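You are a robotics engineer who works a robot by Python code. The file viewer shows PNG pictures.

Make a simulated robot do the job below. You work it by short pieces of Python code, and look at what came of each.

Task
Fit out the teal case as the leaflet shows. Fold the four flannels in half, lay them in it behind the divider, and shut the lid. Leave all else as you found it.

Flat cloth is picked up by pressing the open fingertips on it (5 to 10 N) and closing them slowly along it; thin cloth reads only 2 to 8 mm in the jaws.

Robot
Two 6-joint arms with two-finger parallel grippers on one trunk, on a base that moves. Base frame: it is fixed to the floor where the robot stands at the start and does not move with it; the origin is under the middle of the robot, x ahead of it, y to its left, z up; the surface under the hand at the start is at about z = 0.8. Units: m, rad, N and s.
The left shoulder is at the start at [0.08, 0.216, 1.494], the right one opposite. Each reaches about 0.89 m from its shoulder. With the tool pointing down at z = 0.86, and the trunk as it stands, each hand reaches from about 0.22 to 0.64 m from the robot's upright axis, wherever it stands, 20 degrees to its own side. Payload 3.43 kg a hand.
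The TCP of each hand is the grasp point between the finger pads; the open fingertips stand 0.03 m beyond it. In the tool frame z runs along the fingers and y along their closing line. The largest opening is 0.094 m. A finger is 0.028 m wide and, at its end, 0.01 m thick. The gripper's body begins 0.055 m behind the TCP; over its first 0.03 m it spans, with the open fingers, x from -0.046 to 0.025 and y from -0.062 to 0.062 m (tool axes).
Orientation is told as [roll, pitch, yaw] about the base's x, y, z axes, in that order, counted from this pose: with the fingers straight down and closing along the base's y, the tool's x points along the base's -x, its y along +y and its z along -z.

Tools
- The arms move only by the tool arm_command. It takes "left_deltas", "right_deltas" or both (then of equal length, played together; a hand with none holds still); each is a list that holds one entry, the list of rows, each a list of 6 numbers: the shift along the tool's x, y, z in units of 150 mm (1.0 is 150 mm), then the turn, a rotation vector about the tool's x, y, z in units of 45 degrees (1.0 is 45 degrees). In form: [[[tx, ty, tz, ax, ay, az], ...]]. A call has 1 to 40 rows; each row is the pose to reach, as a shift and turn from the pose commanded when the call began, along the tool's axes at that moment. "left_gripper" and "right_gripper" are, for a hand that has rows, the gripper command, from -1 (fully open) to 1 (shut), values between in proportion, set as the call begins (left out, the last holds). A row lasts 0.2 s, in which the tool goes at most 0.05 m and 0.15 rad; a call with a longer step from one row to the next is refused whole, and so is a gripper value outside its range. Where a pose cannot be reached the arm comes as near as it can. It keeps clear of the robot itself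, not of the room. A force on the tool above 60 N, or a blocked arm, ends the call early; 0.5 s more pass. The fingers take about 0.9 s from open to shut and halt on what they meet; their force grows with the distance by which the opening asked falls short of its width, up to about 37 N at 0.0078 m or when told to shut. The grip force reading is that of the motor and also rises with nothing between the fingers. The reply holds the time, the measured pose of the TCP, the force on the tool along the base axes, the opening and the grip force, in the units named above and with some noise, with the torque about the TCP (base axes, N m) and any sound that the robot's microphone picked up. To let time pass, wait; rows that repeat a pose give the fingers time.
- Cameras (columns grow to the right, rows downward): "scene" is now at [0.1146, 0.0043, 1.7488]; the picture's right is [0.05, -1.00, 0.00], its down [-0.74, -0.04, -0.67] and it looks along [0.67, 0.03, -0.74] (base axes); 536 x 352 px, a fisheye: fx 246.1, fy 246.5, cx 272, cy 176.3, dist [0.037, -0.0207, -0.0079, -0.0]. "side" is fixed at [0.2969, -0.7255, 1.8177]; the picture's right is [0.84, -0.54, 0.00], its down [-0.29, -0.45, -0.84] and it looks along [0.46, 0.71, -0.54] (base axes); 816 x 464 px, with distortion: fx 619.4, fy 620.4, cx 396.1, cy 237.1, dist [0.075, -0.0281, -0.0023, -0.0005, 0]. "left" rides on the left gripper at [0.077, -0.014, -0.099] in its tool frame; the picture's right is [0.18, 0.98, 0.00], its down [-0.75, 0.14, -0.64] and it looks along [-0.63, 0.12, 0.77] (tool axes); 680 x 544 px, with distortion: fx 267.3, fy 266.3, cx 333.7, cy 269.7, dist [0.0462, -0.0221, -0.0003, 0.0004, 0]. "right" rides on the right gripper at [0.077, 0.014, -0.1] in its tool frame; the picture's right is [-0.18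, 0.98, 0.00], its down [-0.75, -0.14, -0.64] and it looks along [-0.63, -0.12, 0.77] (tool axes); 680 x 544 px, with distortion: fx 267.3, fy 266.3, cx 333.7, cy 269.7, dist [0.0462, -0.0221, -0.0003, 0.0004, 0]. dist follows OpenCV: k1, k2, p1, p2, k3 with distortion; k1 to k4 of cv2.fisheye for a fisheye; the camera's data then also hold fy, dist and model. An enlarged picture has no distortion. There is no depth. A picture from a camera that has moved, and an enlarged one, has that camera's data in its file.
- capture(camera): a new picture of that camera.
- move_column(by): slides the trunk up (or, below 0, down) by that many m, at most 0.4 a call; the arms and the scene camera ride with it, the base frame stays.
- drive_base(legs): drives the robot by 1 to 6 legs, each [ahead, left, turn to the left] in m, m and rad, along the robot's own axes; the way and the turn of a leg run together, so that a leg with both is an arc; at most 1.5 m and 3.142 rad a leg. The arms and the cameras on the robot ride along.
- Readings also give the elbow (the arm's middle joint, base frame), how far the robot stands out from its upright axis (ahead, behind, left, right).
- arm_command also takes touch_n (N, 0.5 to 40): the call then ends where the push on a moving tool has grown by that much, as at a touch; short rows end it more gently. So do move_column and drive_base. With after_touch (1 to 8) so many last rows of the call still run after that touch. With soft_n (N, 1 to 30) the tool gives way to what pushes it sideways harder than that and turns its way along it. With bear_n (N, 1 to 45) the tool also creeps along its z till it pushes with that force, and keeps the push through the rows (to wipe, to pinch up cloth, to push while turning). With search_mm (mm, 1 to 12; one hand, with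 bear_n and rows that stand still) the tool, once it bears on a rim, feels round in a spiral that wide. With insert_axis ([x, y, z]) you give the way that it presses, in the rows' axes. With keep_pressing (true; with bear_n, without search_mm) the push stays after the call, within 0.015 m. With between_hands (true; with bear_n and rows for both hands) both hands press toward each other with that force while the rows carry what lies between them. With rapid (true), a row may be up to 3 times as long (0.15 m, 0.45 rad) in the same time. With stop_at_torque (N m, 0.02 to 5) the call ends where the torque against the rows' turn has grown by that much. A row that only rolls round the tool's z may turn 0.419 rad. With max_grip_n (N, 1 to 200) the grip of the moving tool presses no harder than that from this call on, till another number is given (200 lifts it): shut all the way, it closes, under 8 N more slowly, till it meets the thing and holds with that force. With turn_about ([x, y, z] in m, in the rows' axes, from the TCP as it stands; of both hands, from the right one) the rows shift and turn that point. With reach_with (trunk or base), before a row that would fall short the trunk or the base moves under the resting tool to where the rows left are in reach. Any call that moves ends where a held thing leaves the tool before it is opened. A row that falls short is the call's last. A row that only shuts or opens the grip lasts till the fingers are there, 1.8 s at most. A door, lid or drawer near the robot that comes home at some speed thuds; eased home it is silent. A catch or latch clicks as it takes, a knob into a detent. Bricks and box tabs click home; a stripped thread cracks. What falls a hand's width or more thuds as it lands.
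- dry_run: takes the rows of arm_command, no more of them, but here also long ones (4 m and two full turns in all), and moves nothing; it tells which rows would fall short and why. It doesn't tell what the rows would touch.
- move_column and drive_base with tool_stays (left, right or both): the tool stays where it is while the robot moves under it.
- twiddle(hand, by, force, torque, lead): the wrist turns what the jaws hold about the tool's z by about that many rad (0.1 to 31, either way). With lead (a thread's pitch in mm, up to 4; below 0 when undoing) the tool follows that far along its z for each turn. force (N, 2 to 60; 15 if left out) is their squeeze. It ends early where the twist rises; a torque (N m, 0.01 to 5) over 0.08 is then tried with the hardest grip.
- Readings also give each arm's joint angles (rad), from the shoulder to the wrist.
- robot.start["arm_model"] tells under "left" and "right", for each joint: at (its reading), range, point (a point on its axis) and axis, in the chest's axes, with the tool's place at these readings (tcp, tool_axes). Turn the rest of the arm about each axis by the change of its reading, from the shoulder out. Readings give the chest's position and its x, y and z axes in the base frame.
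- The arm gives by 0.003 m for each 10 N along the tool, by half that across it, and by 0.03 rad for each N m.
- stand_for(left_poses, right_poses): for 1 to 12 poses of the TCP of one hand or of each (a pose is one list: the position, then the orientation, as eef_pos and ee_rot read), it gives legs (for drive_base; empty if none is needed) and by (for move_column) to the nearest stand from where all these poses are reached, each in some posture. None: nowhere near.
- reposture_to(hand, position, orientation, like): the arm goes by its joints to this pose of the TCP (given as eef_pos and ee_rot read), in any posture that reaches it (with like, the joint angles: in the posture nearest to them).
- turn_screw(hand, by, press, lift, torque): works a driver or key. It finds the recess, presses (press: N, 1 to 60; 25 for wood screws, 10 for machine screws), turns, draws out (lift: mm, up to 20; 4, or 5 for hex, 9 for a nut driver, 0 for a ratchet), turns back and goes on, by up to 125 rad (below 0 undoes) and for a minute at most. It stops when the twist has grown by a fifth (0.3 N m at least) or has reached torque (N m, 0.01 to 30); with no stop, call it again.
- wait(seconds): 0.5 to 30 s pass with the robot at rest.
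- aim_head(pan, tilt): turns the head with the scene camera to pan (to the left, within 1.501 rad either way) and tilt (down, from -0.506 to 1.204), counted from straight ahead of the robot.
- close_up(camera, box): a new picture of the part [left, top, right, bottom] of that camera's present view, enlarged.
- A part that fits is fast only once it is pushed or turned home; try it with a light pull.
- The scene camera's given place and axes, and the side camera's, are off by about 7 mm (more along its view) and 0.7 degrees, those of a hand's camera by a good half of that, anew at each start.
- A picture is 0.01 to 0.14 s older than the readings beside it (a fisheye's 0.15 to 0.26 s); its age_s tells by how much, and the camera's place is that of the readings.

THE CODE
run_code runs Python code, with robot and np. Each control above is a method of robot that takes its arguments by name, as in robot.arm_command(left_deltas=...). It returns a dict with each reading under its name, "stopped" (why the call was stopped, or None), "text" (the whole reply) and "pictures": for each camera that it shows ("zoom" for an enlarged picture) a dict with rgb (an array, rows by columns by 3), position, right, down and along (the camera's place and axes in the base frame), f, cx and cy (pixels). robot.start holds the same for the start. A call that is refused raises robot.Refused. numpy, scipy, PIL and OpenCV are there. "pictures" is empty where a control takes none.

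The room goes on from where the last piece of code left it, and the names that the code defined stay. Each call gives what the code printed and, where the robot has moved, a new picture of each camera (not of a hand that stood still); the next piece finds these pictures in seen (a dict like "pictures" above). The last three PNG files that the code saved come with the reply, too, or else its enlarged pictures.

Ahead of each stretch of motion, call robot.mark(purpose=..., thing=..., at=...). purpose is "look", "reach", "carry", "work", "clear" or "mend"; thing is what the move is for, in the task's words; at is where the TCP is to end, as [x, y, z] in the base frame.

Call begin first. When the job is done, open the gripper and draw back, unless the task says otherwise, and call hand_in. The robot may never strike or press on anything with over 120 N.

Request:
begin()

```text
The code runs in /workdir/runs/start0.
time_s: 0.0
left_eef_pos: [0.5697, 0.2876, 1.0756]
left_ee_rot: [0.0, 0.0, 0.0]
left_force: [0.0, 0.0, 0.0]
left_wrist_torque: [0.0, 0.0, 0.0]
left_finger_gap: 0.0941
left_gripper_force: 0.0
left_joint angles: [0.147, 0.449, 0.0, 1.55, 0.0, -1.997, -0.147]
left_elbow: [0.268, 0.243, 1.183]
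right_eef_pos: [0.3785, -0.092, 0.9996]
right_ee_rot: [0.0, 0.0, 0.002]
right_force: [0.0, 0.0, 0.0]
right_wrist_torque: [0.0, 0.0, 0.0]
right_finger_gap: 0.0941
right_gripper_force: 0.1
right_joint angles: [-0.393, -0.068, 0.0, 1.993, 0.002, -1.923, 0.391]
right_elbow: [0.091, -0.211, 1.13]
trunk travel left (down, up): [-0.825, 0.015]
robot x, y, heading: [-0.0024, -0.0, -0.004]
stands out: [0.62, 0.33, 0.35, 0.31]
chest position: [0.0003, 0.0001, 1.4937]
chest axes: [[1.0, 0.0, -0.0002], [0.0, 1.0, 0.0], [0.0002, 0.0, 1.0]]
head pan, tilt: [0.051, 0.836]
at 0 s; pictures: scene, right, left, side
```

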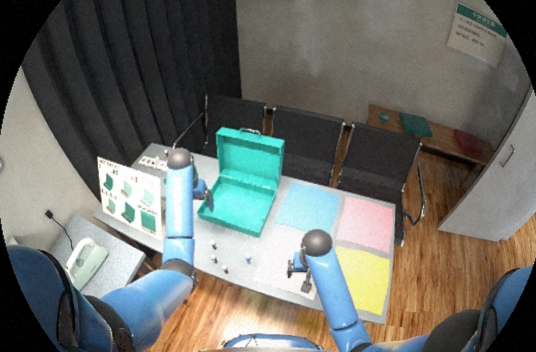

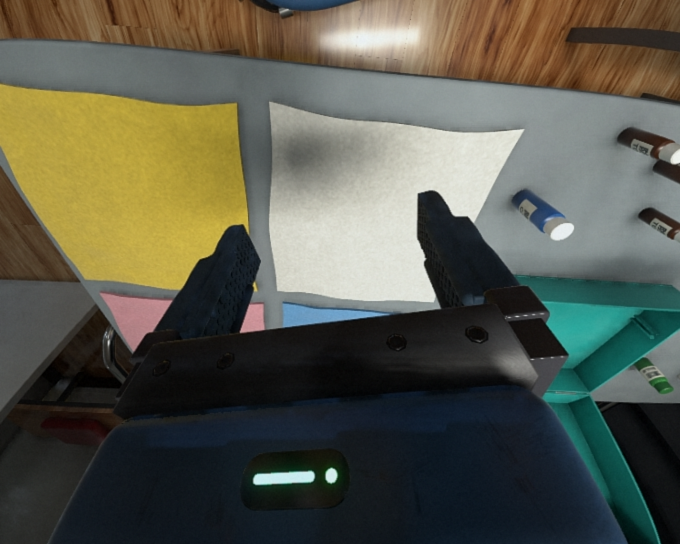

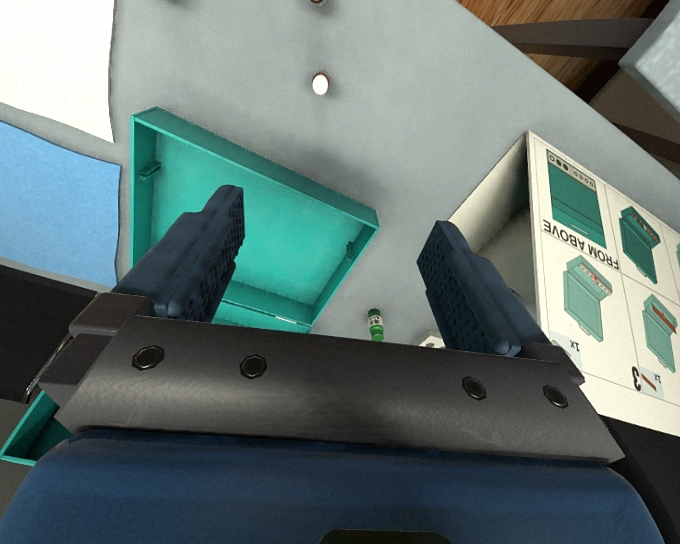

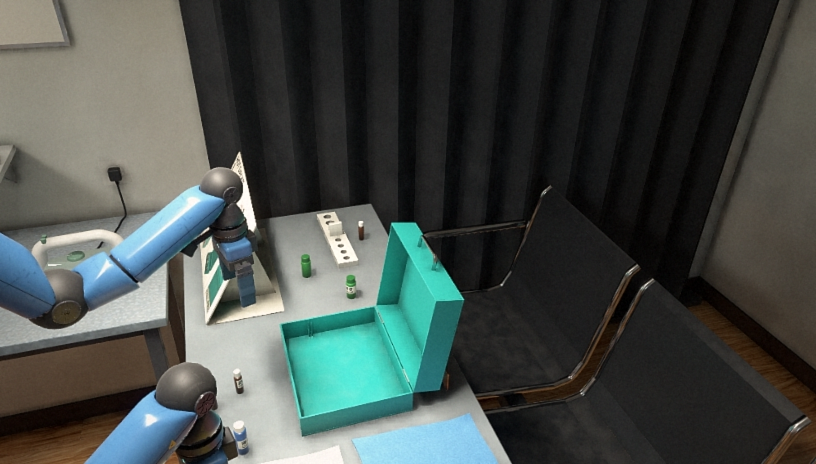

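```python
from PIL import Image
import cv2, json
print(robot.start.keys())
for k,v in robot.start['pictures'].items():
    print(k,{a:(b if a!='rgb' else b.shape) for a,b in v.items()})
print(robot.start['arm_model'])
r=robot.close_up(camera='scene',box=[85,145,185,245])
Image.fromarray(r['pictures']['zoom']['rgb']).save('a.png')
print({a:(b if a!='rgb' else b.shape) for a,b in r['pictures']['zoom'].items()})
r=robot.close_up(camera='left',box=[500,110,680,440])
Image.fromarray(r['pictures']['zoom']['rgb'][::-1,::-1]).save('b.png')
r=robot.close_up(camera='side',box=[270,190,420,320])
Image.fromarray(r['pictures']['zoom']['rgb']).save('c.png')
```

```text
dict_keys(['stopped', 'text', 'time_s', 'left_eef_pos', 'left_ee_rot', 'left_force', 'left_wrist_torque', 'left_finger_gap', 'left_gripper_force', 'left_joint angles', 'left_elbow', 'right_eef_pos', 'right_ee_rot', 'right_force', 'right_wrist_torque', 'right_finger_gap', 'right_gripper_force', 'right_joint angles', 'right_elbow', 'trunk travel left (down, up)', 'robot x, y, heading', 'stands out', 'chest position', 'chest axes', 'head pan, tilt', 'pictures', 'arm_model'])
scene {'position': array([0.1146, 0.0043, 1.7488]), 'right': array([ 0.051 , -0.9987,  0.    ]), 'down': array([-0.7411, -0.0379, -0.6703]), 'along': array([ 0.6695,  0.0342, -0.7421]), 'f': 246.1, 'cx': 272.0, 'cy': 176.3, 'fy': 246.5, 'dist': array([ 0.037 , -0.0207, -0.0079, -0.    ]), 'model': 'fisheye', 'age_s': 0.22, 'rgb': (352, 536, 3)}
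right {'position': array([ 0.2998, -0.0773,  1.0989]), 'right': array([1.827e-01, 9.831e-01, 1.000e-04]), 'down': array([ 0.7538, -0.1401,  0.642 ]), 'along': array([ 0.6312, -0.1173, -0.7668]), 'f': 267.3, 'cx': 333.7, 'cy': 269.7, 'fy': 266.3, 'dist': array([ 0.0462, -0.0221, -0.0003,  0.0004,  0.    ]), 'model': 'radial', 'age_s': 0.036, 'rgb': (544, 680, 3)}
left {'position': array([0.4911, 0.2725, 1.1746]), 'right': array([-1.840e-01,  9.829e-01, -9.000e-04]), 'down': array([0.7531, 0.1416, 0.6426]), 'along': array([ 0.6316,  0.1177, -0.7663]), 'f': 267.3, 'cx': 333.7, 'cy': 269.7, 'fy': 266.3, 'dist': array([ 0.0462, -0.0221, -0.0003,  0.0004,  0.    ]), 'model': 'radial', 'age_s': 0.038, 'rgb': (544, 680, 3)}
side {'position': array([ 0.2969, -0.7255,  1.8177]), 'right': array([ 0.8405, -0.5417,  0.    ]), 'down': array([-0.2924, -0.4538, -0.8418]), 'along': array([ 0.456 ,  0.7076, -0.5398]), 'f': 619.4, 'cx': 396.1, 'cy': 237.1, 'fy': 620.4, 'dist': array([ 0.075 , -0.0281, -0.0023, -0.0005,  0.    ]), 'model': 'radial', 'age_s': 0.068, 'rgb': (464, 816, 3)}
{'left': {'at': [0.14591, 0.44785, 0.0, 1.5495, 0.0, -1.99701, -0.14573], 'range': [[-1.8675, 1.8675], [-1.15192, 2.16421], [0.0, 0.0], [0.03491, 2.56563], [-2.86234, 2.86234], [-2.00713, 2.00713], [-3.00197, 3.00197]], 'point': [[0.0797, 0.2156, 0.1021], [0.0797, 0.2156, 0.0002], [0.1263, 0.2224, -0.0978], [0.268, 0.2433, -0.3104], [0.3747, 0.259, -0.302], [0.5692, 0.2875, -0.2127], [0.5692, 0.2876, -0.2827]], 'axis': [[-0.0002, 0.0, 1.0], [0.1455, -0.9894, 0.0], [0.0, 0.0, 0.0], [0.1455, -0.9894, 0.0], [-0.9007, -0.1324, -0.4138], [0.1455, -0.9894, 0.0], [-0.0005, -0.0001, 1.0]], 'slides': [False, False, False, False, False, False, False], 'tcp': [0.5693, 0.2876, -0.4177], 'tool_axes': [[-1.0, -0.0002, -0.0005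], [-0.0002, 1.0, 0.0001], [0.0005, 0.0001, -1.0]]}, 'right': {'at': [-0.39218, -0.06859, 0.0, 1.99282, 0.00087, -1.92405, 0.39078], 'range': [[-1.8675, 1.8675], [-1.15192, 2.16421], [0.0, 0.0], [0.03491, 2.56563], [-2.86234, 2.86234], [-2.00713, 2.00713], [-3.00197, 3.00197]], 'point': [[0.0797, -0.2157, 0.1021], [0.0797, -0.2157, 0.0002], [0.0728, -0.2185, -0.1083], [0.0909, -0.2111, -0.3639], [0.1909, -0.1697, -0.3634], [0.3781, -0.0923, -0.2887], [0.3781, -0.0922, -0.3587]], 'axis': [[0.0002, 0.0, -1.0], [0.3823, -0.924, 0.0], [0.0, 0.0, 0.0], [0.3823, -0.924, 0.0], [0.8669, 0.3587, 0.3462], [0.3826, -0.9239, -0.0009], [0.0, 0.0009, -1.0]], 'slides': [False, False, False, False, False, False, False], 'tcp': [0.378, -0.0921, -0.4937], 'tool_axes': [[-1.0, -0.0018, 0.0], [-0.0018, 1.0, 0.0009], [0.0, 0.0009, -1.0]]}}
{'position': array([0.1146, 0.0043, 1.7488]), 'right': array([ 0.051 , -0.9987,  0.    ]), 'down': array([-0.7411, -0.0379, -0.6703]), 'along': array([ 0.6695,  0.0342, -0.7421]), 'f': 898.5, 'cx': 866.4, 'cy': 179.3, 'age_s': 0.22, 'rgb': (536, 536, 3)}
at 0 s; pictures: a.png, b.png, c.png
```

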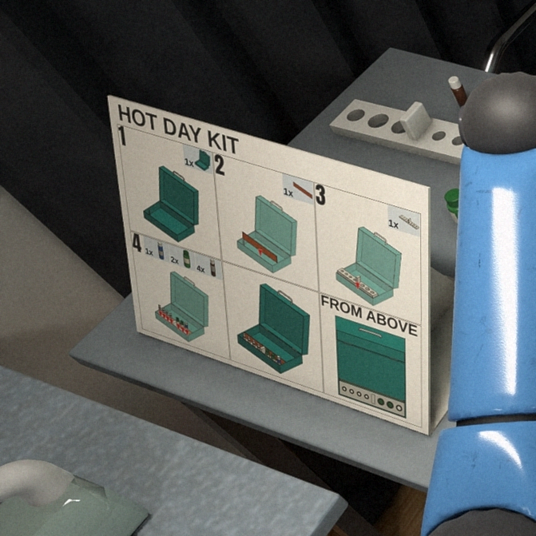

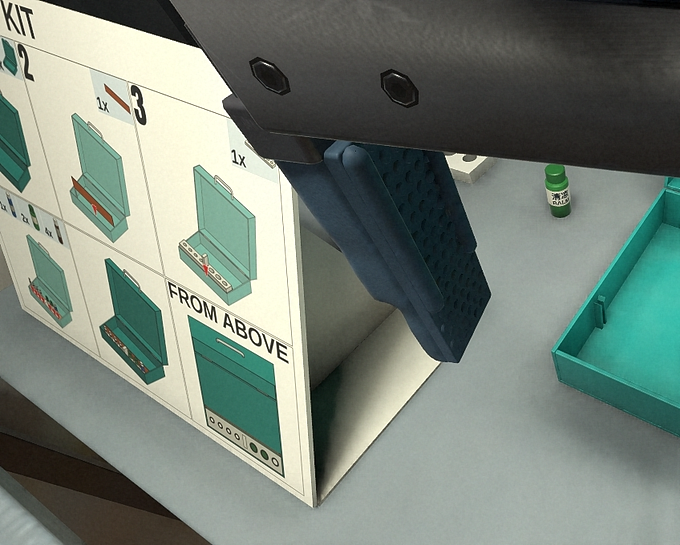

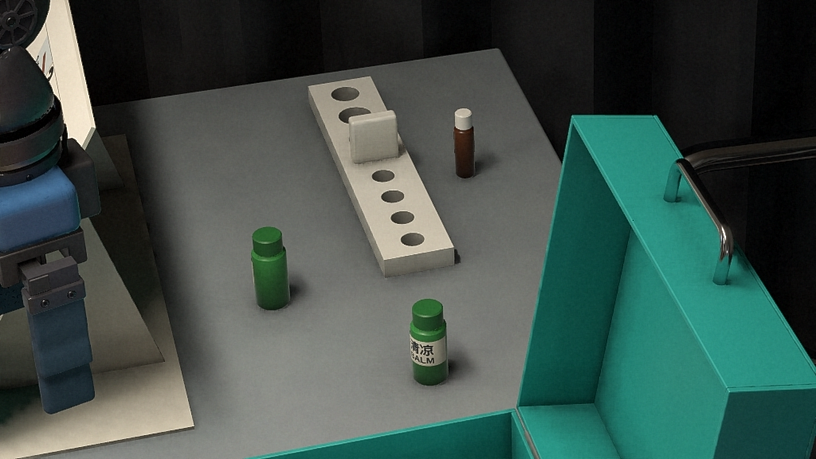

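```python
def zoom(cam,box,name=None,flip=False):
    r=robot.close_up(camera=cam,box=box)
    p=r['pictures']['zoom']
    if name:
        im=p['rgb'][::-1,::-1] if flip else p['rgb']
        Image.fromarray(im).save(name)
    return p
zoom('scene',[100,180,150,230],'a.png')
zoom('left',[530,140,640,250],'b.png',True)
zoom('left',[600,170,680,310],'c.png',True)
```

```text
at 0 s; pictures: a.png, b.png, c.png
```

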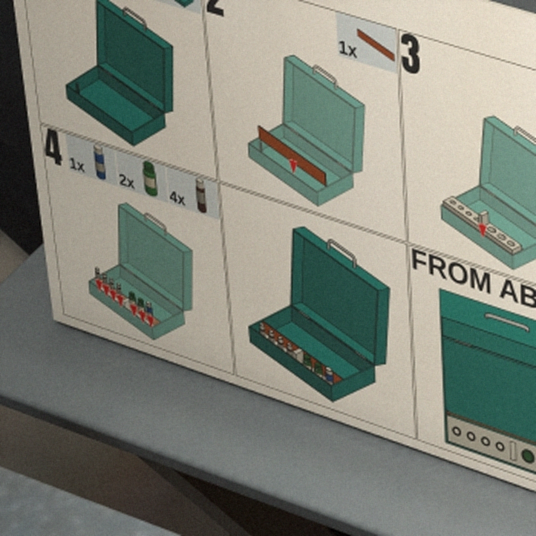

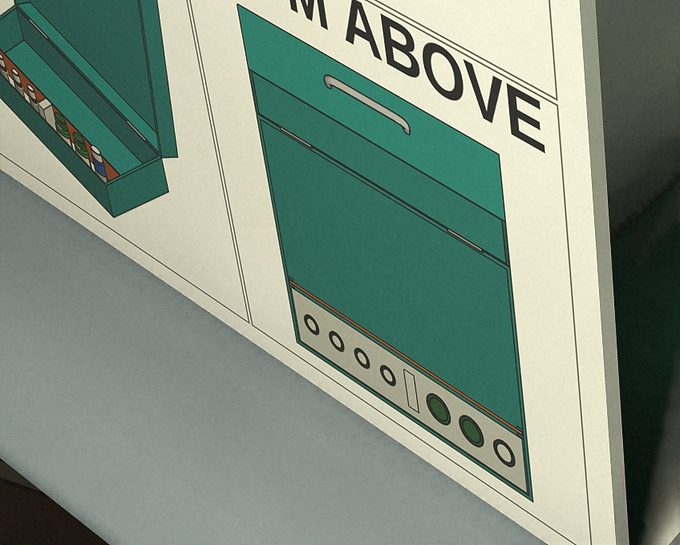

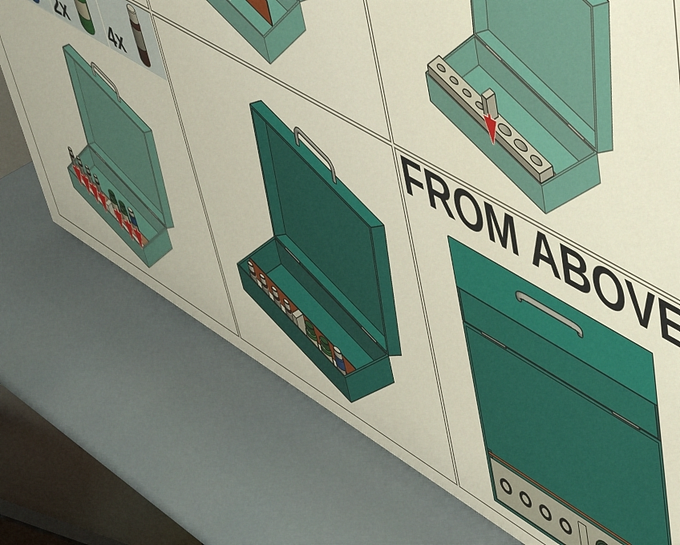

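```python
zoom('side',[380,320,500,440],'a.png')
zoom('scene',[185,115,305,245],'b.png')
zoom('scene',[190,215,290,295],'c.png')
```

```text
at 0 s; pictures: a.png, b.png, c.png
```

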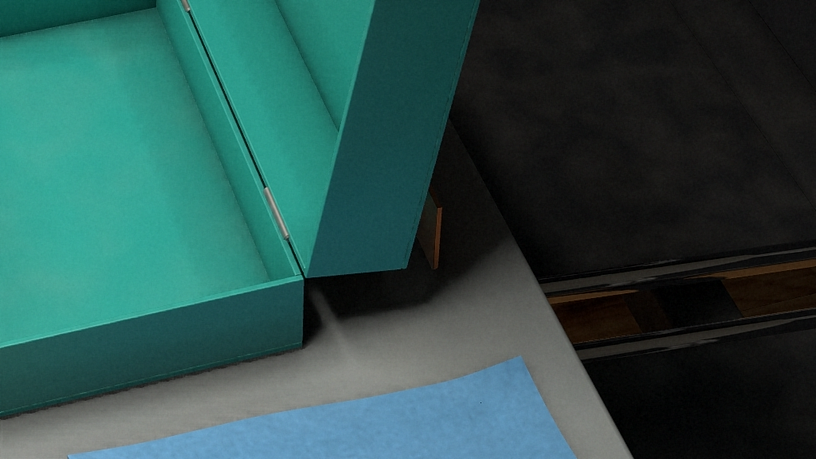

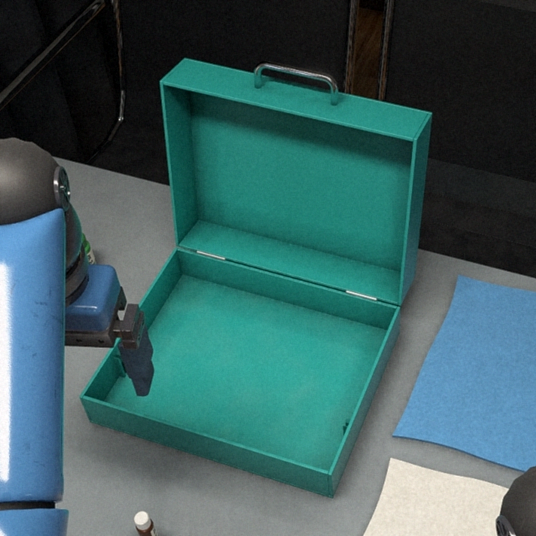

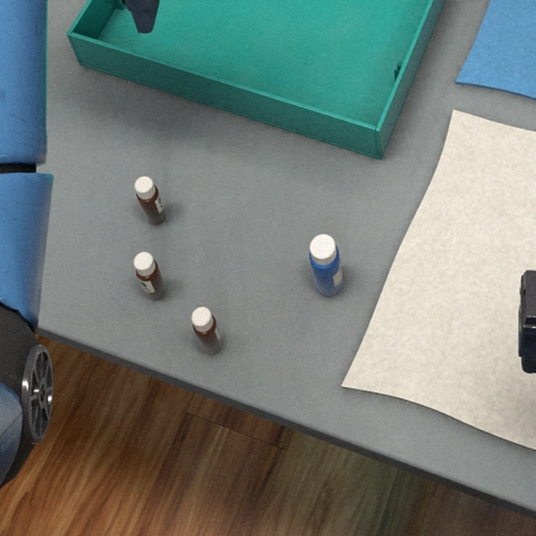

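```python
from scipy.spatial.transform import Rotation as Rot
from scipy.optimize import least_squares
np.set_printoptions(precision=4,suppress=True,linewidth=160)
def ray(p,uv):
    u,v=uv
    f=p['f'];fy=p.get('fy',f)
    K=np.array([[f,0,p['cx']],[0,fy,p['cy']],[0,0,1.]])
    pt=np.array([[[u,v]]],float)
    if 'dist' in p and p.get('model')=='fisheye':
        x,y=cv2.fisheye.undistortPoints(pt,K,np.array(p['dist'],float))[0,0]
    elif 'dist' in p:
        x,y=cv2.undistortPointsIter(pt,K,np.array(p['dist'],float),None,None,(3,100,1e-9))[0,0]
    else:
        x,y=(u-p['cx'])/f,(v-p['cy'])/fy
    d=x*np.array(p['right'])+y*np.array(p['down'])+np.array(p['along'])
    return np.array(p['position'],float),d/np.linalg.norm(d)
def onz(p,uv,z):
    o,d=ray(p,uv); return o+d*(z-o[2])/d[2]
def proj(p,X):
    X=np.atleast_2d(np.array(X,float))-p['position']
    c=np.stack([X@p['right'],X@p['down'],X@p['along']],1)
    f=p['f'];fy=p.get('fy',f)
    K=np.array([[f,0,p['cx']],[0,fy,p['cy']],[0,0,1.]])
    if 'dist' in p and p.get('model')=='fisheye':
        uv=cv2.fisheye.projectPoints(c[:,None,:],np.zeros(3),np.zeros(3),K,np.array(p['dist'],float))[0][:,0]
    elif 'dist' in p:
        uv=cv2.projectPoints(c,np.zeros(3),np.zeros(3),K,np.array(p['dist'],float))[0][:,0]
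    else:
        uv=np.stack([f*c[:,0]/c[:,2]+p['cx'],fy*c[:,1]/c[:,2]+p['cy']],1)
    return uv
def tri(*obs):
    A=np.zeros((3,3));b=np.zeros(3);rs=[]
    for p,uv in obs:
        o,d=ray(p,uv);M=np.eye(3)-np.outer(d,d);A+=M;b+=M@o;rs.append((o,M))
    X=np.linalg.solve(A,b)
    return X,[round(float(np.linalg.norm(M@(X-o))),4) for o,M in rs]
S0=robot.start['pictures']
Z={}
Z['sc_case']=zoom('scene',[185,115,305,245],'a.png')
Z['sd_case']=zoom('side',[265,210,485,445],'b.png')
Z['l_case']=zoom('left',[110,90,400,350],'c.png')
```

```text
at 0 s; pictures: a.png, b.png, c.png
```

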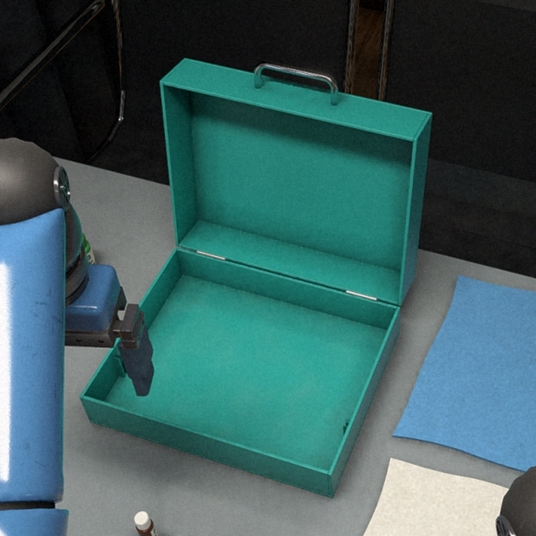

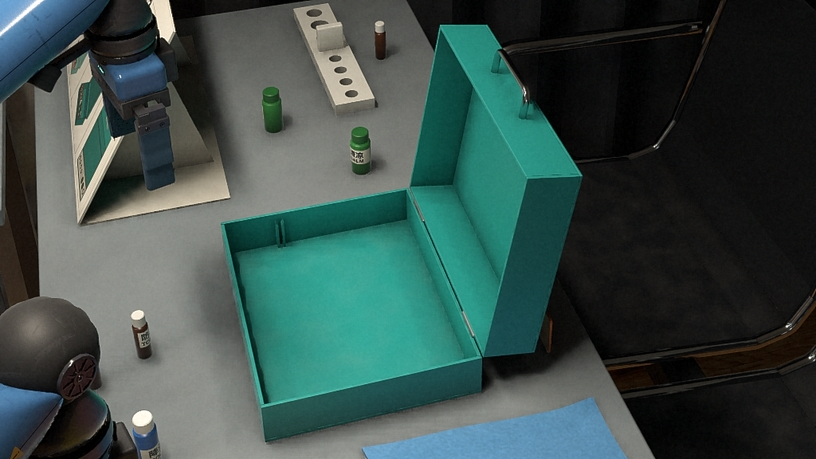

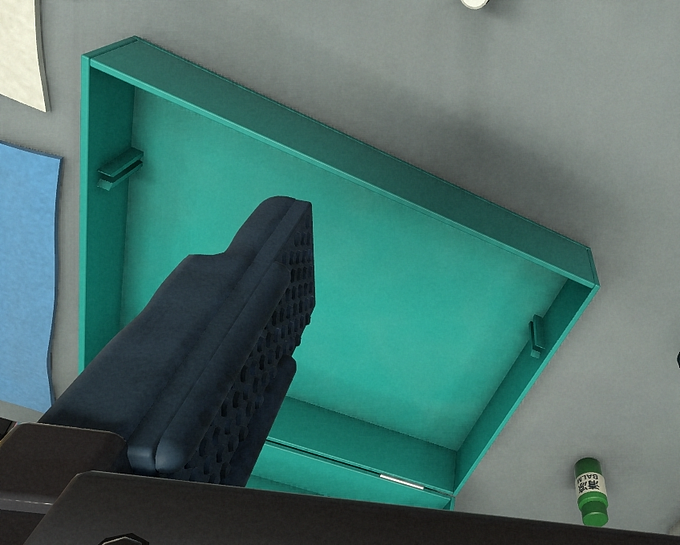

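```python
a,b,c=Z['sc_case'],Z['sd_case'],Z['l_case']
pts={'FR':[(a,(330,473)),(b,(263,406)),(c,(82,55))],
'FL':[(a,(80,398)),(b,(221,224)),(c,(600,286))],
'BR':[(a,(400,307)),(b,(482,357))],
'BL':[(a,(177,247)),(b,(410,188)),(c,(454,497))],
'FRb':[(a,(333,497)),(b,(266,441)),(c,(136,37))],
'LidFR':[(a,(414,139)),(b,(528,180))],
'LidBR':[(a,(432,113)),(b,(582,176))],
'LidFL':[(a,(160,81)),(b,(440,25))],
'LidBL':[(a,(184,58)),(b,(487,25))],
'HandleR':[(a,(334,80)),(b,(527,88))],
'HandleL':[(a,(259,68)),(b,(501,52))],
'blueCorner':[(a,(458,276)),(b,(593,398))],
'blueCorner2':[(a,(393,435)),(b,(362,446)),(c,(62,157))],
}
P={}
for k,o in pts.items():
    P[k],e=tri(*o);print(k,P[k],e)
print(np.linalg.norm(P['FR']-P['FL']),np.linalg.norm(P['FR']-P['BR']))
for n,uv in dict(divb=(549,353),divt=(552,320),lidlow=(535,352),lidhinge=(484,356)).items():
    print(n,[onz(b,uv,z) for z in (0.8,0.85)])
```

```text
FR [0.5934 0.0804 0.8638] [0.0089, 0.003, 0.0077]
FL [0.6763 0.3685 0.8544] [0.009, 0.0023, 0.0072]
BR [0.8204 0.0176 0.8621] [0.0059, 0.0059]
BL [0.9063 0.3042 0.855 ] [0.0074, 0.0052, 0.0026]
FRb [0.5933 0.0804 0.812 ] [0.0091, 0.0031, 0.0072]
LidFR [0.8628 0.0079 1.0875] [0.0061, 0.0061]
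LidBR [ 0.9144 -0.01    1.0812] [0.0052, 0.0052]
LidFL [0.9408 0.2894 1.0916] [0.0055, 0.0055]
LidBL [0.9969 0.275  1.081 ] [0.0059, 0.0059]
HandleR [0.922  0.0958 1.1185] [0.0027, 0.0027]
HandleL [0.9491 0.1799 1.109 ] [0.004, 0.004]
blueCorner [ 0.9159 -0.0544  0.8105] [0.0066, 0.0066]
blueCorner2 [0.6721 0.0197 0.8129] [0.009, 0.0021, 0.0073]
0.2998677977992715 0.2355806652718649
divb [array([0.914 , 0.0257, 0.8   ]), array([ 0.8837, -0.0112,  0.85  ])]
divt [array([0.9475, 0.0647, 0.8   ]), array([0.9155, 0.0259, 0.85  ])]
lidlow [array([0.9018, 0.0354, 0.8   ]), array([ 0.872, -0.002,  0.85 ])]
lidhinge [array([0.8504, 0.0613, 0.8   ]), array([0.8232, 0.0227, 0.85  ])]
at 0 s; pictures: none, as the robot has not moved
```

```python
Z['sd_div']=zoom('side',[425,355,475,405],'a.png')
Z['sc_base']=zoom('scene',[170,230,400,352],'b.png')
Z['sc_left']=zoom('scene',[110,125,220,225],'c.png')
s=S0['scene']
for n,uv in dict(tFR=(385,322),tBR=(402,205),tFL=(94,214),tBL=(152,143),tF1=(195,268),tF2=(300,303),tB1=(290,178)).items():
    print(n,onz(s,uv,0.805))
```

```text
tFR [ 0.2415 -0.4207  0.805 ]
tBR [ 0.8035 -0.6231  0.805 ]
tFL [0.6459 0.9867 0.805 ]
tBL [1.2156 0.837  0.805 ]
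tF1 [0.4463 0.3365 0.805 ]
tF2 [ 0.3336 -0.0896  0.805 ]
tB1 [ 0.959  -0.0453  0.805 ]
at 0 s; pictures: a.png, b.png, c.png
```

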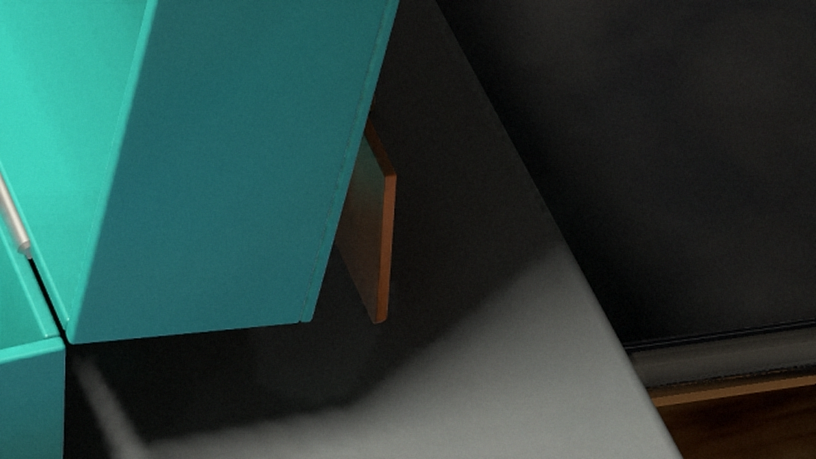

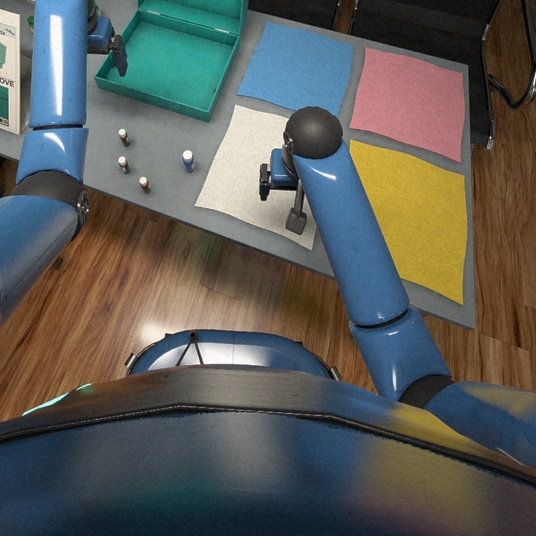

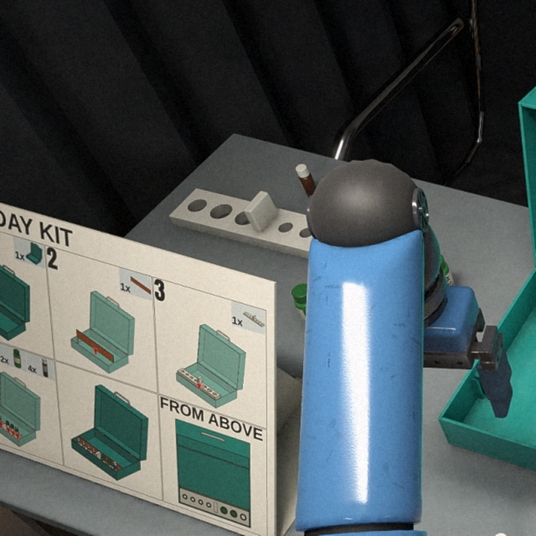

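```python
Z['r_base']=zoom('right',[200,0,400,100],'a.png')
Z['sd_parts']=zoom('side',[270,190,420,320])
Z['sc_near']=zoom('scene',[190,215,290,295])
Z['r_near']=zoom('right',[480,100,680,260],'b.png')
Z['l_leg']=zoom('left',[420,0,680,200],'c.png')
th=np.radians(-16.0);U=np.array([np.cos(th),np.sin(th),0]);V=np.array([-np.sin(th),np.cos(th),0])
def T(X): X=np.array(X,float);return np.array([X@U,X@V,X[2]])
def B(t): return t[0]*U+t[1]*V+np.array([0,0,t[2]])
for k in P: print(k,T(P[k]))
p=Z['sd_parts'];q=Z['sc_left']
for k,o in dict(rackFarL=[(p,(308,85)),(q,(169,215))],rackFarR=[(p,(371,76)),(q,(196,187))],vial4=[(p,(463,112)),(q,(302,168))],green1=[(p,(267,233)),(q,(301,290))],hole1=[(p,(345,93)),(q,(197,205))],tblBL=[(p,(499,48)),(q,(234,133))]).items():
    X,e=tri(*o);print(k,T(X),e)
for k,uv in dict(green1b=(272,300),green2b=(430,376),vial4b=(464,173),rackNL=(386,276),rackNR=(455,265)).items():
    print(k,T(onz(p,uv,0.807)))
p=Z['sd_div']
print('div',T(onz(p,(380,322),0.807)),T(onz(p,(334,240),0.807)),[T(onz(p,(391,177),z)) for z in (0.84,0.85,0.86)],T(onz(p,(64,346),0.858)),T(onz(p,(313,321),0.847)))
```

```text
FR [0.5482 0.2409 0.8638]
FL [0.5485 0.5406 0.8544]
BR [0.7838 0.2431 0.8621]
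BL [0.7874 0.5422 0.855 ]
FRb [0.5481 0.2408 0.812 ]
LidFR [0.8272 0.2454 1.0875]
LidBR [0.8817 0.2425 1.0812]
LidFL [0.8246 0.5375 1.0916]
LidBL [0.8825 0.5392 1.081 ]
HandleR [0.8599 0.3462 1.1185]
HandleL [0.8627 0.4345 1.109 ]
blueCorner [0.8954 0.2002 0.8105]
blueCorner2 [0.6406 0.2042 0.8129]
rackFarL [0.7374 1.076  0.8268] [0.0073, 0.0073]
rackFarR [0.7958 1.0801 0.8251] [0.0084, 0.0084]
vial4 [0.8421 0.92   0.8701] [0.0066, 0.0066]
green1 [0.6537 0.7843 0.8724] [0.0056, 0.0056]
hole1 [0.7665 1.054  0.8261] [0.0074, 0.0074]
tblBL [0.9276 1.1292 0.8063] [0.0087, 0.0087]
green1b [0.6491 0.7794 0.807 ]
green2b [0.745  0.6506 0.807 ]
vial4b [0.8369 0.9134 0.807 ]
rackNL [0.7411 0.7852 0.807 ]
rackNR [0.7971 0.7841 0.807 ]
div [0.8689 0.2712 0.807 ] [0.8677 0.2991 0.807 ] [array([0.8751, 0.2842, 0.84  ]), array([0.8711, 0.275 , 0.85  ]), array([0.8671, 0.2658, 0.86  ])] [0.7796 0.2401 0.858 ] [0.8393 0.2407 0.847 ]
at 0 s; pictures: a.png, b.png, c.png
```

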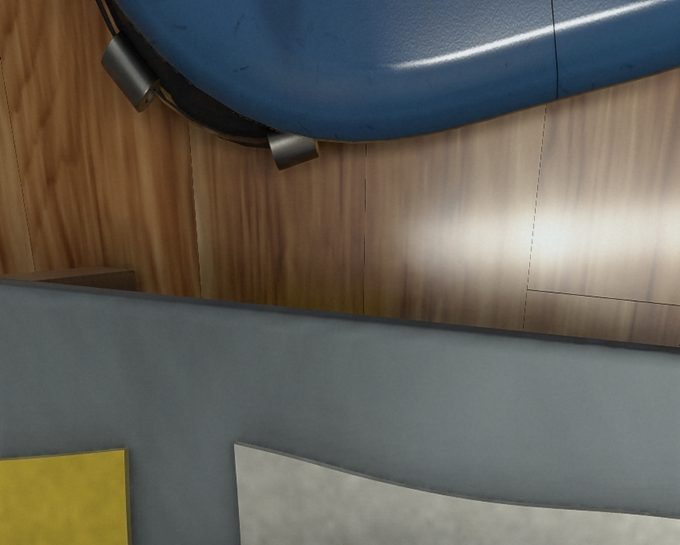

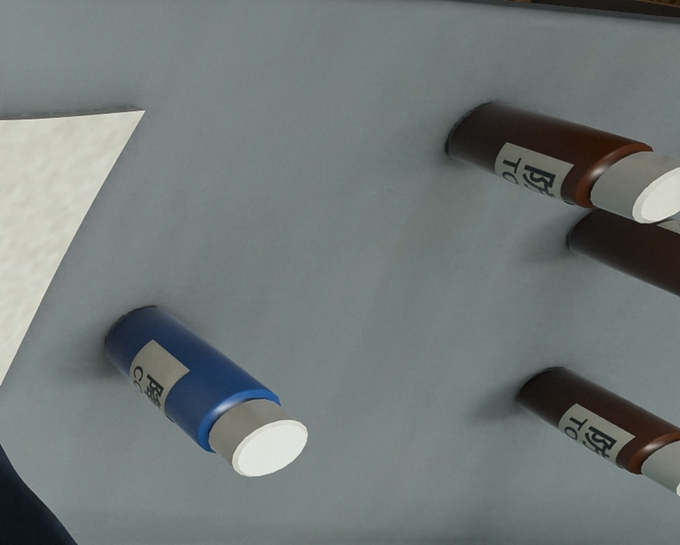

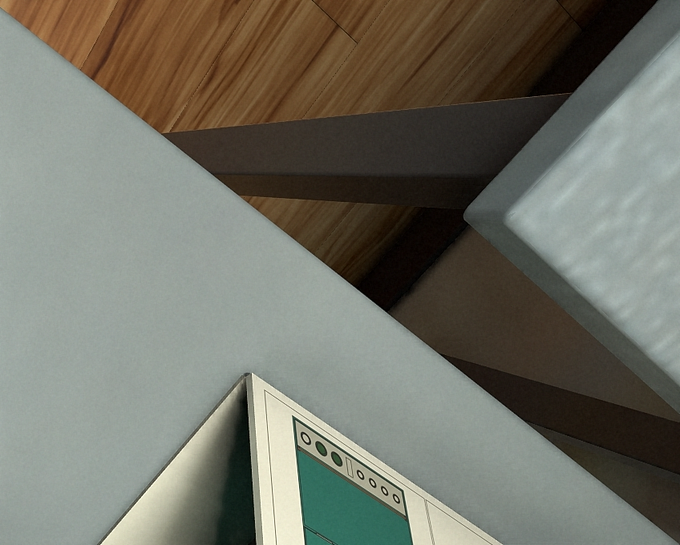

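```python
s=S0['scene'];sd=S0['side'];l=S0['left'];rr=S0['right']
X,e=tri((s,(146,253)),(sd,(167,322)),(Z['l_leg'],(508,221)));print('side table corner',T(X),e)
print('side table edge',[T(onz(s,uv,X[2])) for uv in [(130,290),(75,216),(110,300)]],T(onz(sd,(0,356),X[2])))
X,e=tri((Z['sc_base'],(338,376)),(Z['r_base'],(293,150)));print('roller',X,e)
for z in (0.1,0.2,0.3): print('basefront',onz(Z['sc_base'],(233,331),z),onz(Z['r_base'],(553,102),z))
X,e=tri((s,(163,179)),(sd,(238,152)));print('leaflet top?',T(X),e)
q=Z['sc_left']
X,e=tri((q,(276,281)),(Z['sd_case'],(128,20)));print('leaflet top?',T(X),e)
print('leaflet foot',T(onz(Z['sd_case'],(79,224),0.807)),T(onz(Z['sd_case'],(230,198),0.807)),T(onz(Z['l_leg'],(247,374),0.807)),T(onz(s,(101,217),0.807)))
for v in (0.69,0.72,0.75):
    o,d=ray(q,(276,281));t=(v-o@V)/(d@V);print('top R',T(o+t*d))
p=Z['sc_base']
for n,cs in dict(white=[(195,205),(236,106),(313,249)],blue=[(237,94),(267,21),(352,45),(337,115)],pink=[(351,128),(364,47),(464,71),(460,162)],yellow=[(349,140),(463,176),(462,304)]).items():
    print(n,[T(onz(p,c,0.809))[:2] for c in cs])
for n,cs in dict(white=[(524,129),(269,101),(276,290),(435,303)],yellow=[(237,102),(254,292),(86,279)]).items():
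    print(n,[T(onz(rr,c,0.809))[:2] for c in cs])
p=Z['sc_near']
for n,c in dict(v1=(145,185),v2=(144,261),v3=(202,316),blue=(323,246)).items(): print(n,T(onz(p,c,0.875)))
print(tri((p,(323,246)),(Z['r_near'],(270,447)),(Z['sd_case'],(142,417))))
print(tri((p,(145,185)),(l,(320,84)),(Z['sd_case'],(138,314))))
AM=robot.start['arm_model']
def fk(side,q):
    m=AM[side];R=np.eye(3);t=np.zeros(3);pts=[]
    for i in range(7):
        a=np.array(m['axis'][i]);p0=np.array(m['point'][i])
        pts.append(R@p0+t)
        if np.linalg.norm(a)<.5: continue
        Ri=Rot.from_rotvec(a/np.linalg.norm(a)*(q[i]-m['at'][i])).as_matrix()
        t=R@(p0-Ri@p0)+t;R=R@Ri
    return R@np.array(m['tcp'])+t,R@np.array(m['tool_axes']).T,np.array(pts)
print(fk('left',[0,0,0,0,0,0,0]))
print(robot.stand_for(left_poses=[list(B([0.77,0.93,0.87]))+[0,0,-0.28],list(B([0.84,0.915,0.89]))+[0,0,-0.28]]))
```

```text
side table corner [0.2898 0.6616 0.8404] [0.0072, 0.0124, 0.0116]
side table edge [array([0.1219, 0.6408, 0.8404]), array([0.2727, 1.2067, 0.8404]), array([0.0363, 0.7032, 0.8404])] [-0.0499  0.6294  0.8404]
roller [ 0.2081 -0.2179  0.293 ] [0.0552, 0.0552]
basefront [0.2803 0.0072 0.1   ] [0.2313 0.0127 0.1   ]
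basefront [0.2702 0.007  0.2   ] [0.2381 0.0037 0.2   ]
basefront [0.2602 0.0068 0.3   ] [ 0.245  -0.0053  0.3   ]
leaflet top? [0.4738 0.508  1.269 ] [0.0562, 0.0562]
leaflet top? [0.4843 0.577  1.1389] [0.0094, 0.0094]
leaflet foot [0.3788 0.646  0.807 ] [0.5685 0.6422 0.807 ] [0.3665 0.6464 0.807 ] [0.3538 1.0635 0.807 ]
top R [0.5655 0.69   1.0251]
top R [0.5864 0.72   0.992 ]
top R [0.6074 0.75   0.9588]
white [array([0.3742, 0.2061]), array([0.6212, 0.199 ]), array([ 0.3724, -0.0426])]
blue [array([0.6538, 0.2073]), array([0.9088, 0.2019]), array([ 0.9007, -0.0403]), array([ 0.6767, -0.0376])]
pink [array([ 0.6536, -0.0744]), array([ 0.9044, -0.0721]), array([ 0.9095, -0.3273]), array([ 0.6498, -0.3152])]
yellow [array([ 0.622 , -0.0745]), array([ 0.6188, -0.3211]), array([ 0.3713, -0.3162])]
white [array([0.3567, 0.1973]), array([ 0.3558, -0.0467]), array([ 0.5993, -0.0513]), array([0.604 , 0.1961])]
yellow [array([ 0.3595, -0.0758]), array([ 0.6066, -0.0845]), array([ 0.6021, -0.3182])]
v1 [0.445  0.3999 0.875 ]
v2 [0.3896 0.3707 0.875 ]
v3 [0.3663 0.3103 0.875 ]
blue [0.4444 0.247  0.875 ]
(array([0.4862, 0.1163, 0.8743]), [0.0088, 0.007, 0.0034])
(array([0.5308, 0.2621, 0.8725]), [0.0077, 0.0089, 0.0036])
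(array([ 0.0798,  0.2156, -0.8848]), array([[-1.    , -0.    ,  0.0002],
       [-0.    ,  1.    ,  0.0001],
       [-0.0002,  0.0001, -1.    ]]), array([[ 0.0797,  0.2156,  0.1021],
       [ 0.0797,  0.2156,  0.0002],
       [ 0.0797,  0.2156, -0.1085],
       [ 0.1168,  0.2156, -0.3622],
       [ 0.0798,  0.2156, -0.4638],
       [ 0.0798,  0.2155, -0.6798],
       [ 0.0797,  0.2156, -0.7498]]))
{'stopped': None, 'text': 'legs: None\nby: None', 'legs': None, 'by': None, 'pictures': {}}
at 0 s; pictures: scene, side
```

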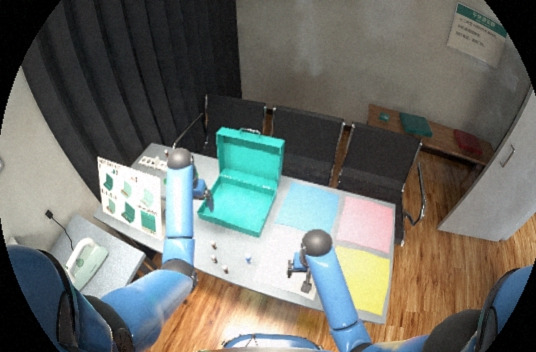

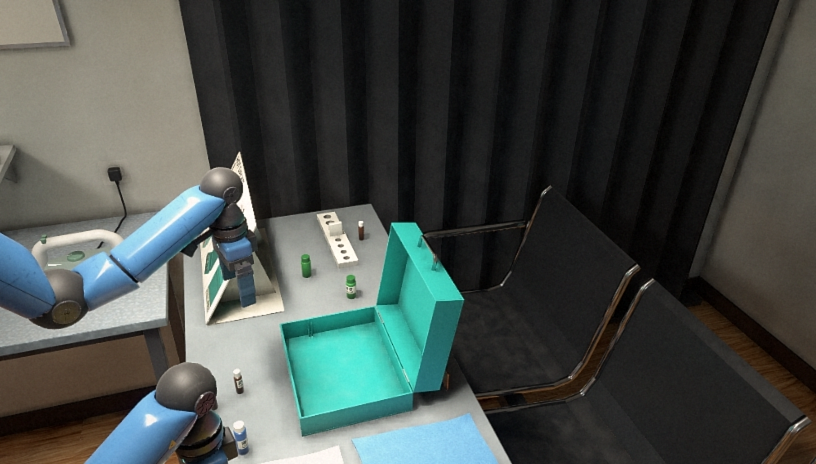

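```python
X,e=tri((Z['sc_left'],(276,281)),(Z['sd_parts'],(95,128)));print('leaflet top near',T(X),e)
X,e=tri((s,(97,156)),(sd,(239,152)));print('leaflet top far',T(X),e)
Z['sd_slot']=zoom('side',[292,312,332,347],'a.png')
Z['l_slotR']=zoom('left',[125,145,185,195],'b.png')
Z['sd_rack']=zoom('side',[305,203,375,273],'c.png')
def ik(side,pos,R,q0,w=0.3):
    m=AM[side];idx=[0,1,3,4,5,6]
    lo=np.array([m['range'][i][0] for i in idx])+.005;hi=np.array([m['range'][i][1] for i in idx])-.005
    def full(x): q=np.zeros(7);q[idx]=x;return q
    def res(x):
        p,Rr,_=fk(side,full(x));return np.r_[p-pos,w*Rot.from_matrix(Rr@R.T).as_rotvec()]
    sol=least_squares(res,np.clip(np.array(q0)[idx],lo+1e-4,hi-1e-4),bounds=(lo,hi),xtol=1e-6,ftol=1e-6)
    return full(sol.x),np.linalg.norm(sol.fun)
R0=np.diag([-1.,1,-1])
def Rz(a): return Rot.from_euler('z',a,degrees=True).as_matrix()
def Rx(a): return Rot.from_euler('x',a,degrees=True).as_matrix()
def Ry(a): return Rot.from_euler('y',a,degrees=True).as_matrix()
def ikT(side,stand,pos,R,q0):
    # stand=(u,v,heading deg,chest z); pos,R in table frame
    C=Rz(stand[2]);o=np.array([stand[0],stand[1],stand[3]])
    q,e=ik(side,C.T@(np.array(pos)-o),C.T@R,q0)
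    pts=fk(side,q)[2]@C.T+o
    return q,e,pts
for st in [(0.17,0.30,-20,1.25),(0.175,0.30,-30,1.25),(0.175,0.30,-30,1.32),(0.175,0.30,0,1.25)]:
    print(st)
    for n,pos,R,q0 in [('div',(0.868,0.545,0.85),Rx(-45)@Rz(-90)@R0,[.5,.6,0,1,1,-1,-1.5]),('divup',(0.91,0.545,1.17),Rx(-45)@Rz(-90)@R0,[.5,.6,0,1,1,-1,-1.5]),
       ('divin',(0.607,0.49,0.86),Rx(-45)@Rz(-90)@R0,[.5,.6,0,1,1,-1,-1.5]),
       ('rack',(0.768,0.93,0.865),Rz(180)@R0,[1,1,0,.5,0,-1.5,2]),('rackin',(0.58,0.39,0.87),R0,[0,.2,0,1.8,0,-1.5,0]),('vial',(0.838,0.915,0.885),Rz(90)@R0,[1,1,0,.5,0,-1.5,.5]),('g1',(0.65,0.78,0.885),Rz(90)@R0,[1,1,0,.5,0,-1.5,.5])]:
        q,e,pts=ikT('left',st,pos,R,q0);print(' ',n,round(e,3),q.round(2),'elbow',pts[3].round(2),'wrist',pts[5].round(2))
```

```text
leaflet top near [0.532  0.6438 1.0707] [0.0048, 0.0048]
leaflet top far [0.5304 1.0696 1.0706] [0.0081, 0.0081]
(0.17, 0.3, -20, 1.25)
  div 0.0 [ 0.72  0.73  0.    0.92  0.77 -1.89 -1.78] elbow [0.57 0.57 1.01] wrist [0.87 0.69 0.99]
  divup 0.041 [ 0.69  1.65  0.    0.04  0.78 -1.97 -1.73] elbow [0.66 0.6  1.32] wrist [0.96 0.7  1.32]
  divin 0.063 [ 0.78 -0.12  0.    2.08  0.87 -2.   -1.58] elbow [0.31 0.47 0.89] wrist [0.59 0.6  0.97]
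  rack 0.0 [ 1.14  0.97  0.    0.7  -0.   -1.67  2.35] elbow [0.54 0.7  1.08] wrist [0.77 0.93 1.07]
  rackin 0.061 [ 0.03 -0.23  0.    2.38  0.   -2.    0.32] elbow [0.27 0.49 0.89] wrist [0.55 0.4  1.03]
  vial 0.013 [ 1.05  1.24  0.    0.22 -0.   -1.43  0.87] elbow [0.59 0.7  1.17] wrist [0.83 0.91 1.09]
  g1 0.052 [ 1.09  0.33  0.    1.78 -0.   -2.    0.83] elbow [0.43 0.58 0.92] wrist [0.65 0.78 1.05]
(0.175, 0.3, -30, 1.25)
  div 0.0 [ 0.96  0.66  0.    1.06  0.77 -1.98 -1.79] elbow [0.58 0.55 0.99] wrist [0.87 0.69 0.99]
  divup 0.06 [ 0.92  1.64  0.    0.04  0.77 -2.   -1.78] elbow [0.68 0.59 1.31] wrist [0.98 0.71 1.31]
  divin 0.085 [ 1.05 -0.2   0.    2.13  0.84 -2.   -1.68] elbow [0.32 0.43 0.89] wrist [0.59 0.58 0.97]
  rack 0.0 [ 1.38  0.96  0.    0.72 -0.   -1.68  2.28] elbow [0.56 0.69 1.07] wrist [0.77 0.93 1.07]
  rackin 0.056 [ 0.28 -0.35  0.    2.49  0.   -2.    0.24] elbow [0.26 0.47 0.9 ] wrist [0.54 0.4  1.04]
  vial 0.008 [ 1.29  1.23  0.    0.22 -0.   -1.44  0.8 ] elbow [0.61 0.69 1.17] wrist [0.83 0.91 1.09]
  g1 0.053 [ 1.36  0.32  0.    1.8  -0.   -2.    0.73] elbow [0.45 0.56 0.92] wrist [0.65 0.77 1.05]
(0.175, 0.3, -30, 1.32)
  div 0.0 [ 0.96  0.69  0.    0.78  0.72 -1.8  -1.96] elbow [0.59 0.56 1.06] wrist [0.87 0.69 0.99]
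  divup 0.061 [ 0.93  1.53  0.    0.04  0.75 -1.96 -1.86] elbow [0.69 0.59 1.34] wrist [0.98 0.71 1.31]
  divin 0.05 [ 1.1  -0.17  0.    1.94  0.76 -2.   -1.85] elbow [0.33 0.43 0.96] wrist [0.6  0.61 0.98]
  rack 0.001 [ 1.38  1.09  0.    0.22 -0.   -1.31  2.28] elbow [0.57 0.7  1.19] wrist [0.77 0.93 1.07]
  rackin 0.009 [ 0.28 -0.3   0.    2.33  0.   -2.    0.24] elbow [0.28 0.46 0.96] wrist [0.57 0.39 1.07]
  vial 0.025 [ 1.29  1.14  0.    0.22 -0.   -1.31  0.8 ] elbow [0.6  0.69 1.2 ] wrist [0.82 0.9  1.1 ]
  g1 0.004 [ 1.36  0.3   0.    1.71 -0.   -2.    0.73] elbow [0.45 0.55 0.99] wrist [0.65 0.78 1.09]
(0.175, 0.3, 0, 1.25)
  div 0.002 [ 0.28  1.09  0.    0.22  0.75 -1.57 -1.95] elbow [0.58 0.61 1.11] wrist [0.87 0.69 1.  ]
  divup 0.0 [ 0.26  1.48  0.    0.4   0.83 -1.97 -1.53] elbow [0.61 0.61 1.25] wrist [0.91 0.69 1.32]
  divin 0.031 [ 0.3   0.05  0.    1.94  0.89 -2.   -1.45] elbow [0.31 0.53 0.89] wrist [0.6  0.62 0.99]
  rack 0.0 [ 0.68  1.19  0.    0.25 -0.   -1.44  2.46] elbow [0.53 0.74 1.15] wrist [0.77 0.93 1.07]
  rackin 0.061 [-0.37 -0.    0.    2.15  0.   -2.    0.37] elbow [0.29 0.5  0.89] wrist [0.56 0.4  1.03]
  vial 0.034 [ 0.6   1.24  0.    0.22 -0.   -1.4   0.97] elbow [0.55 0.72 1.17] wrist [0.8  0.89 1.1 ]
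  g1 0.043 [ 0.59  0.42  0.    1.67 -0.   -2.    0.98] elbow [0.4  0.62 0.93] wrist [0.65 0.78 1.06]
at 0 s; pictures: a.png, b.png, c.png
```

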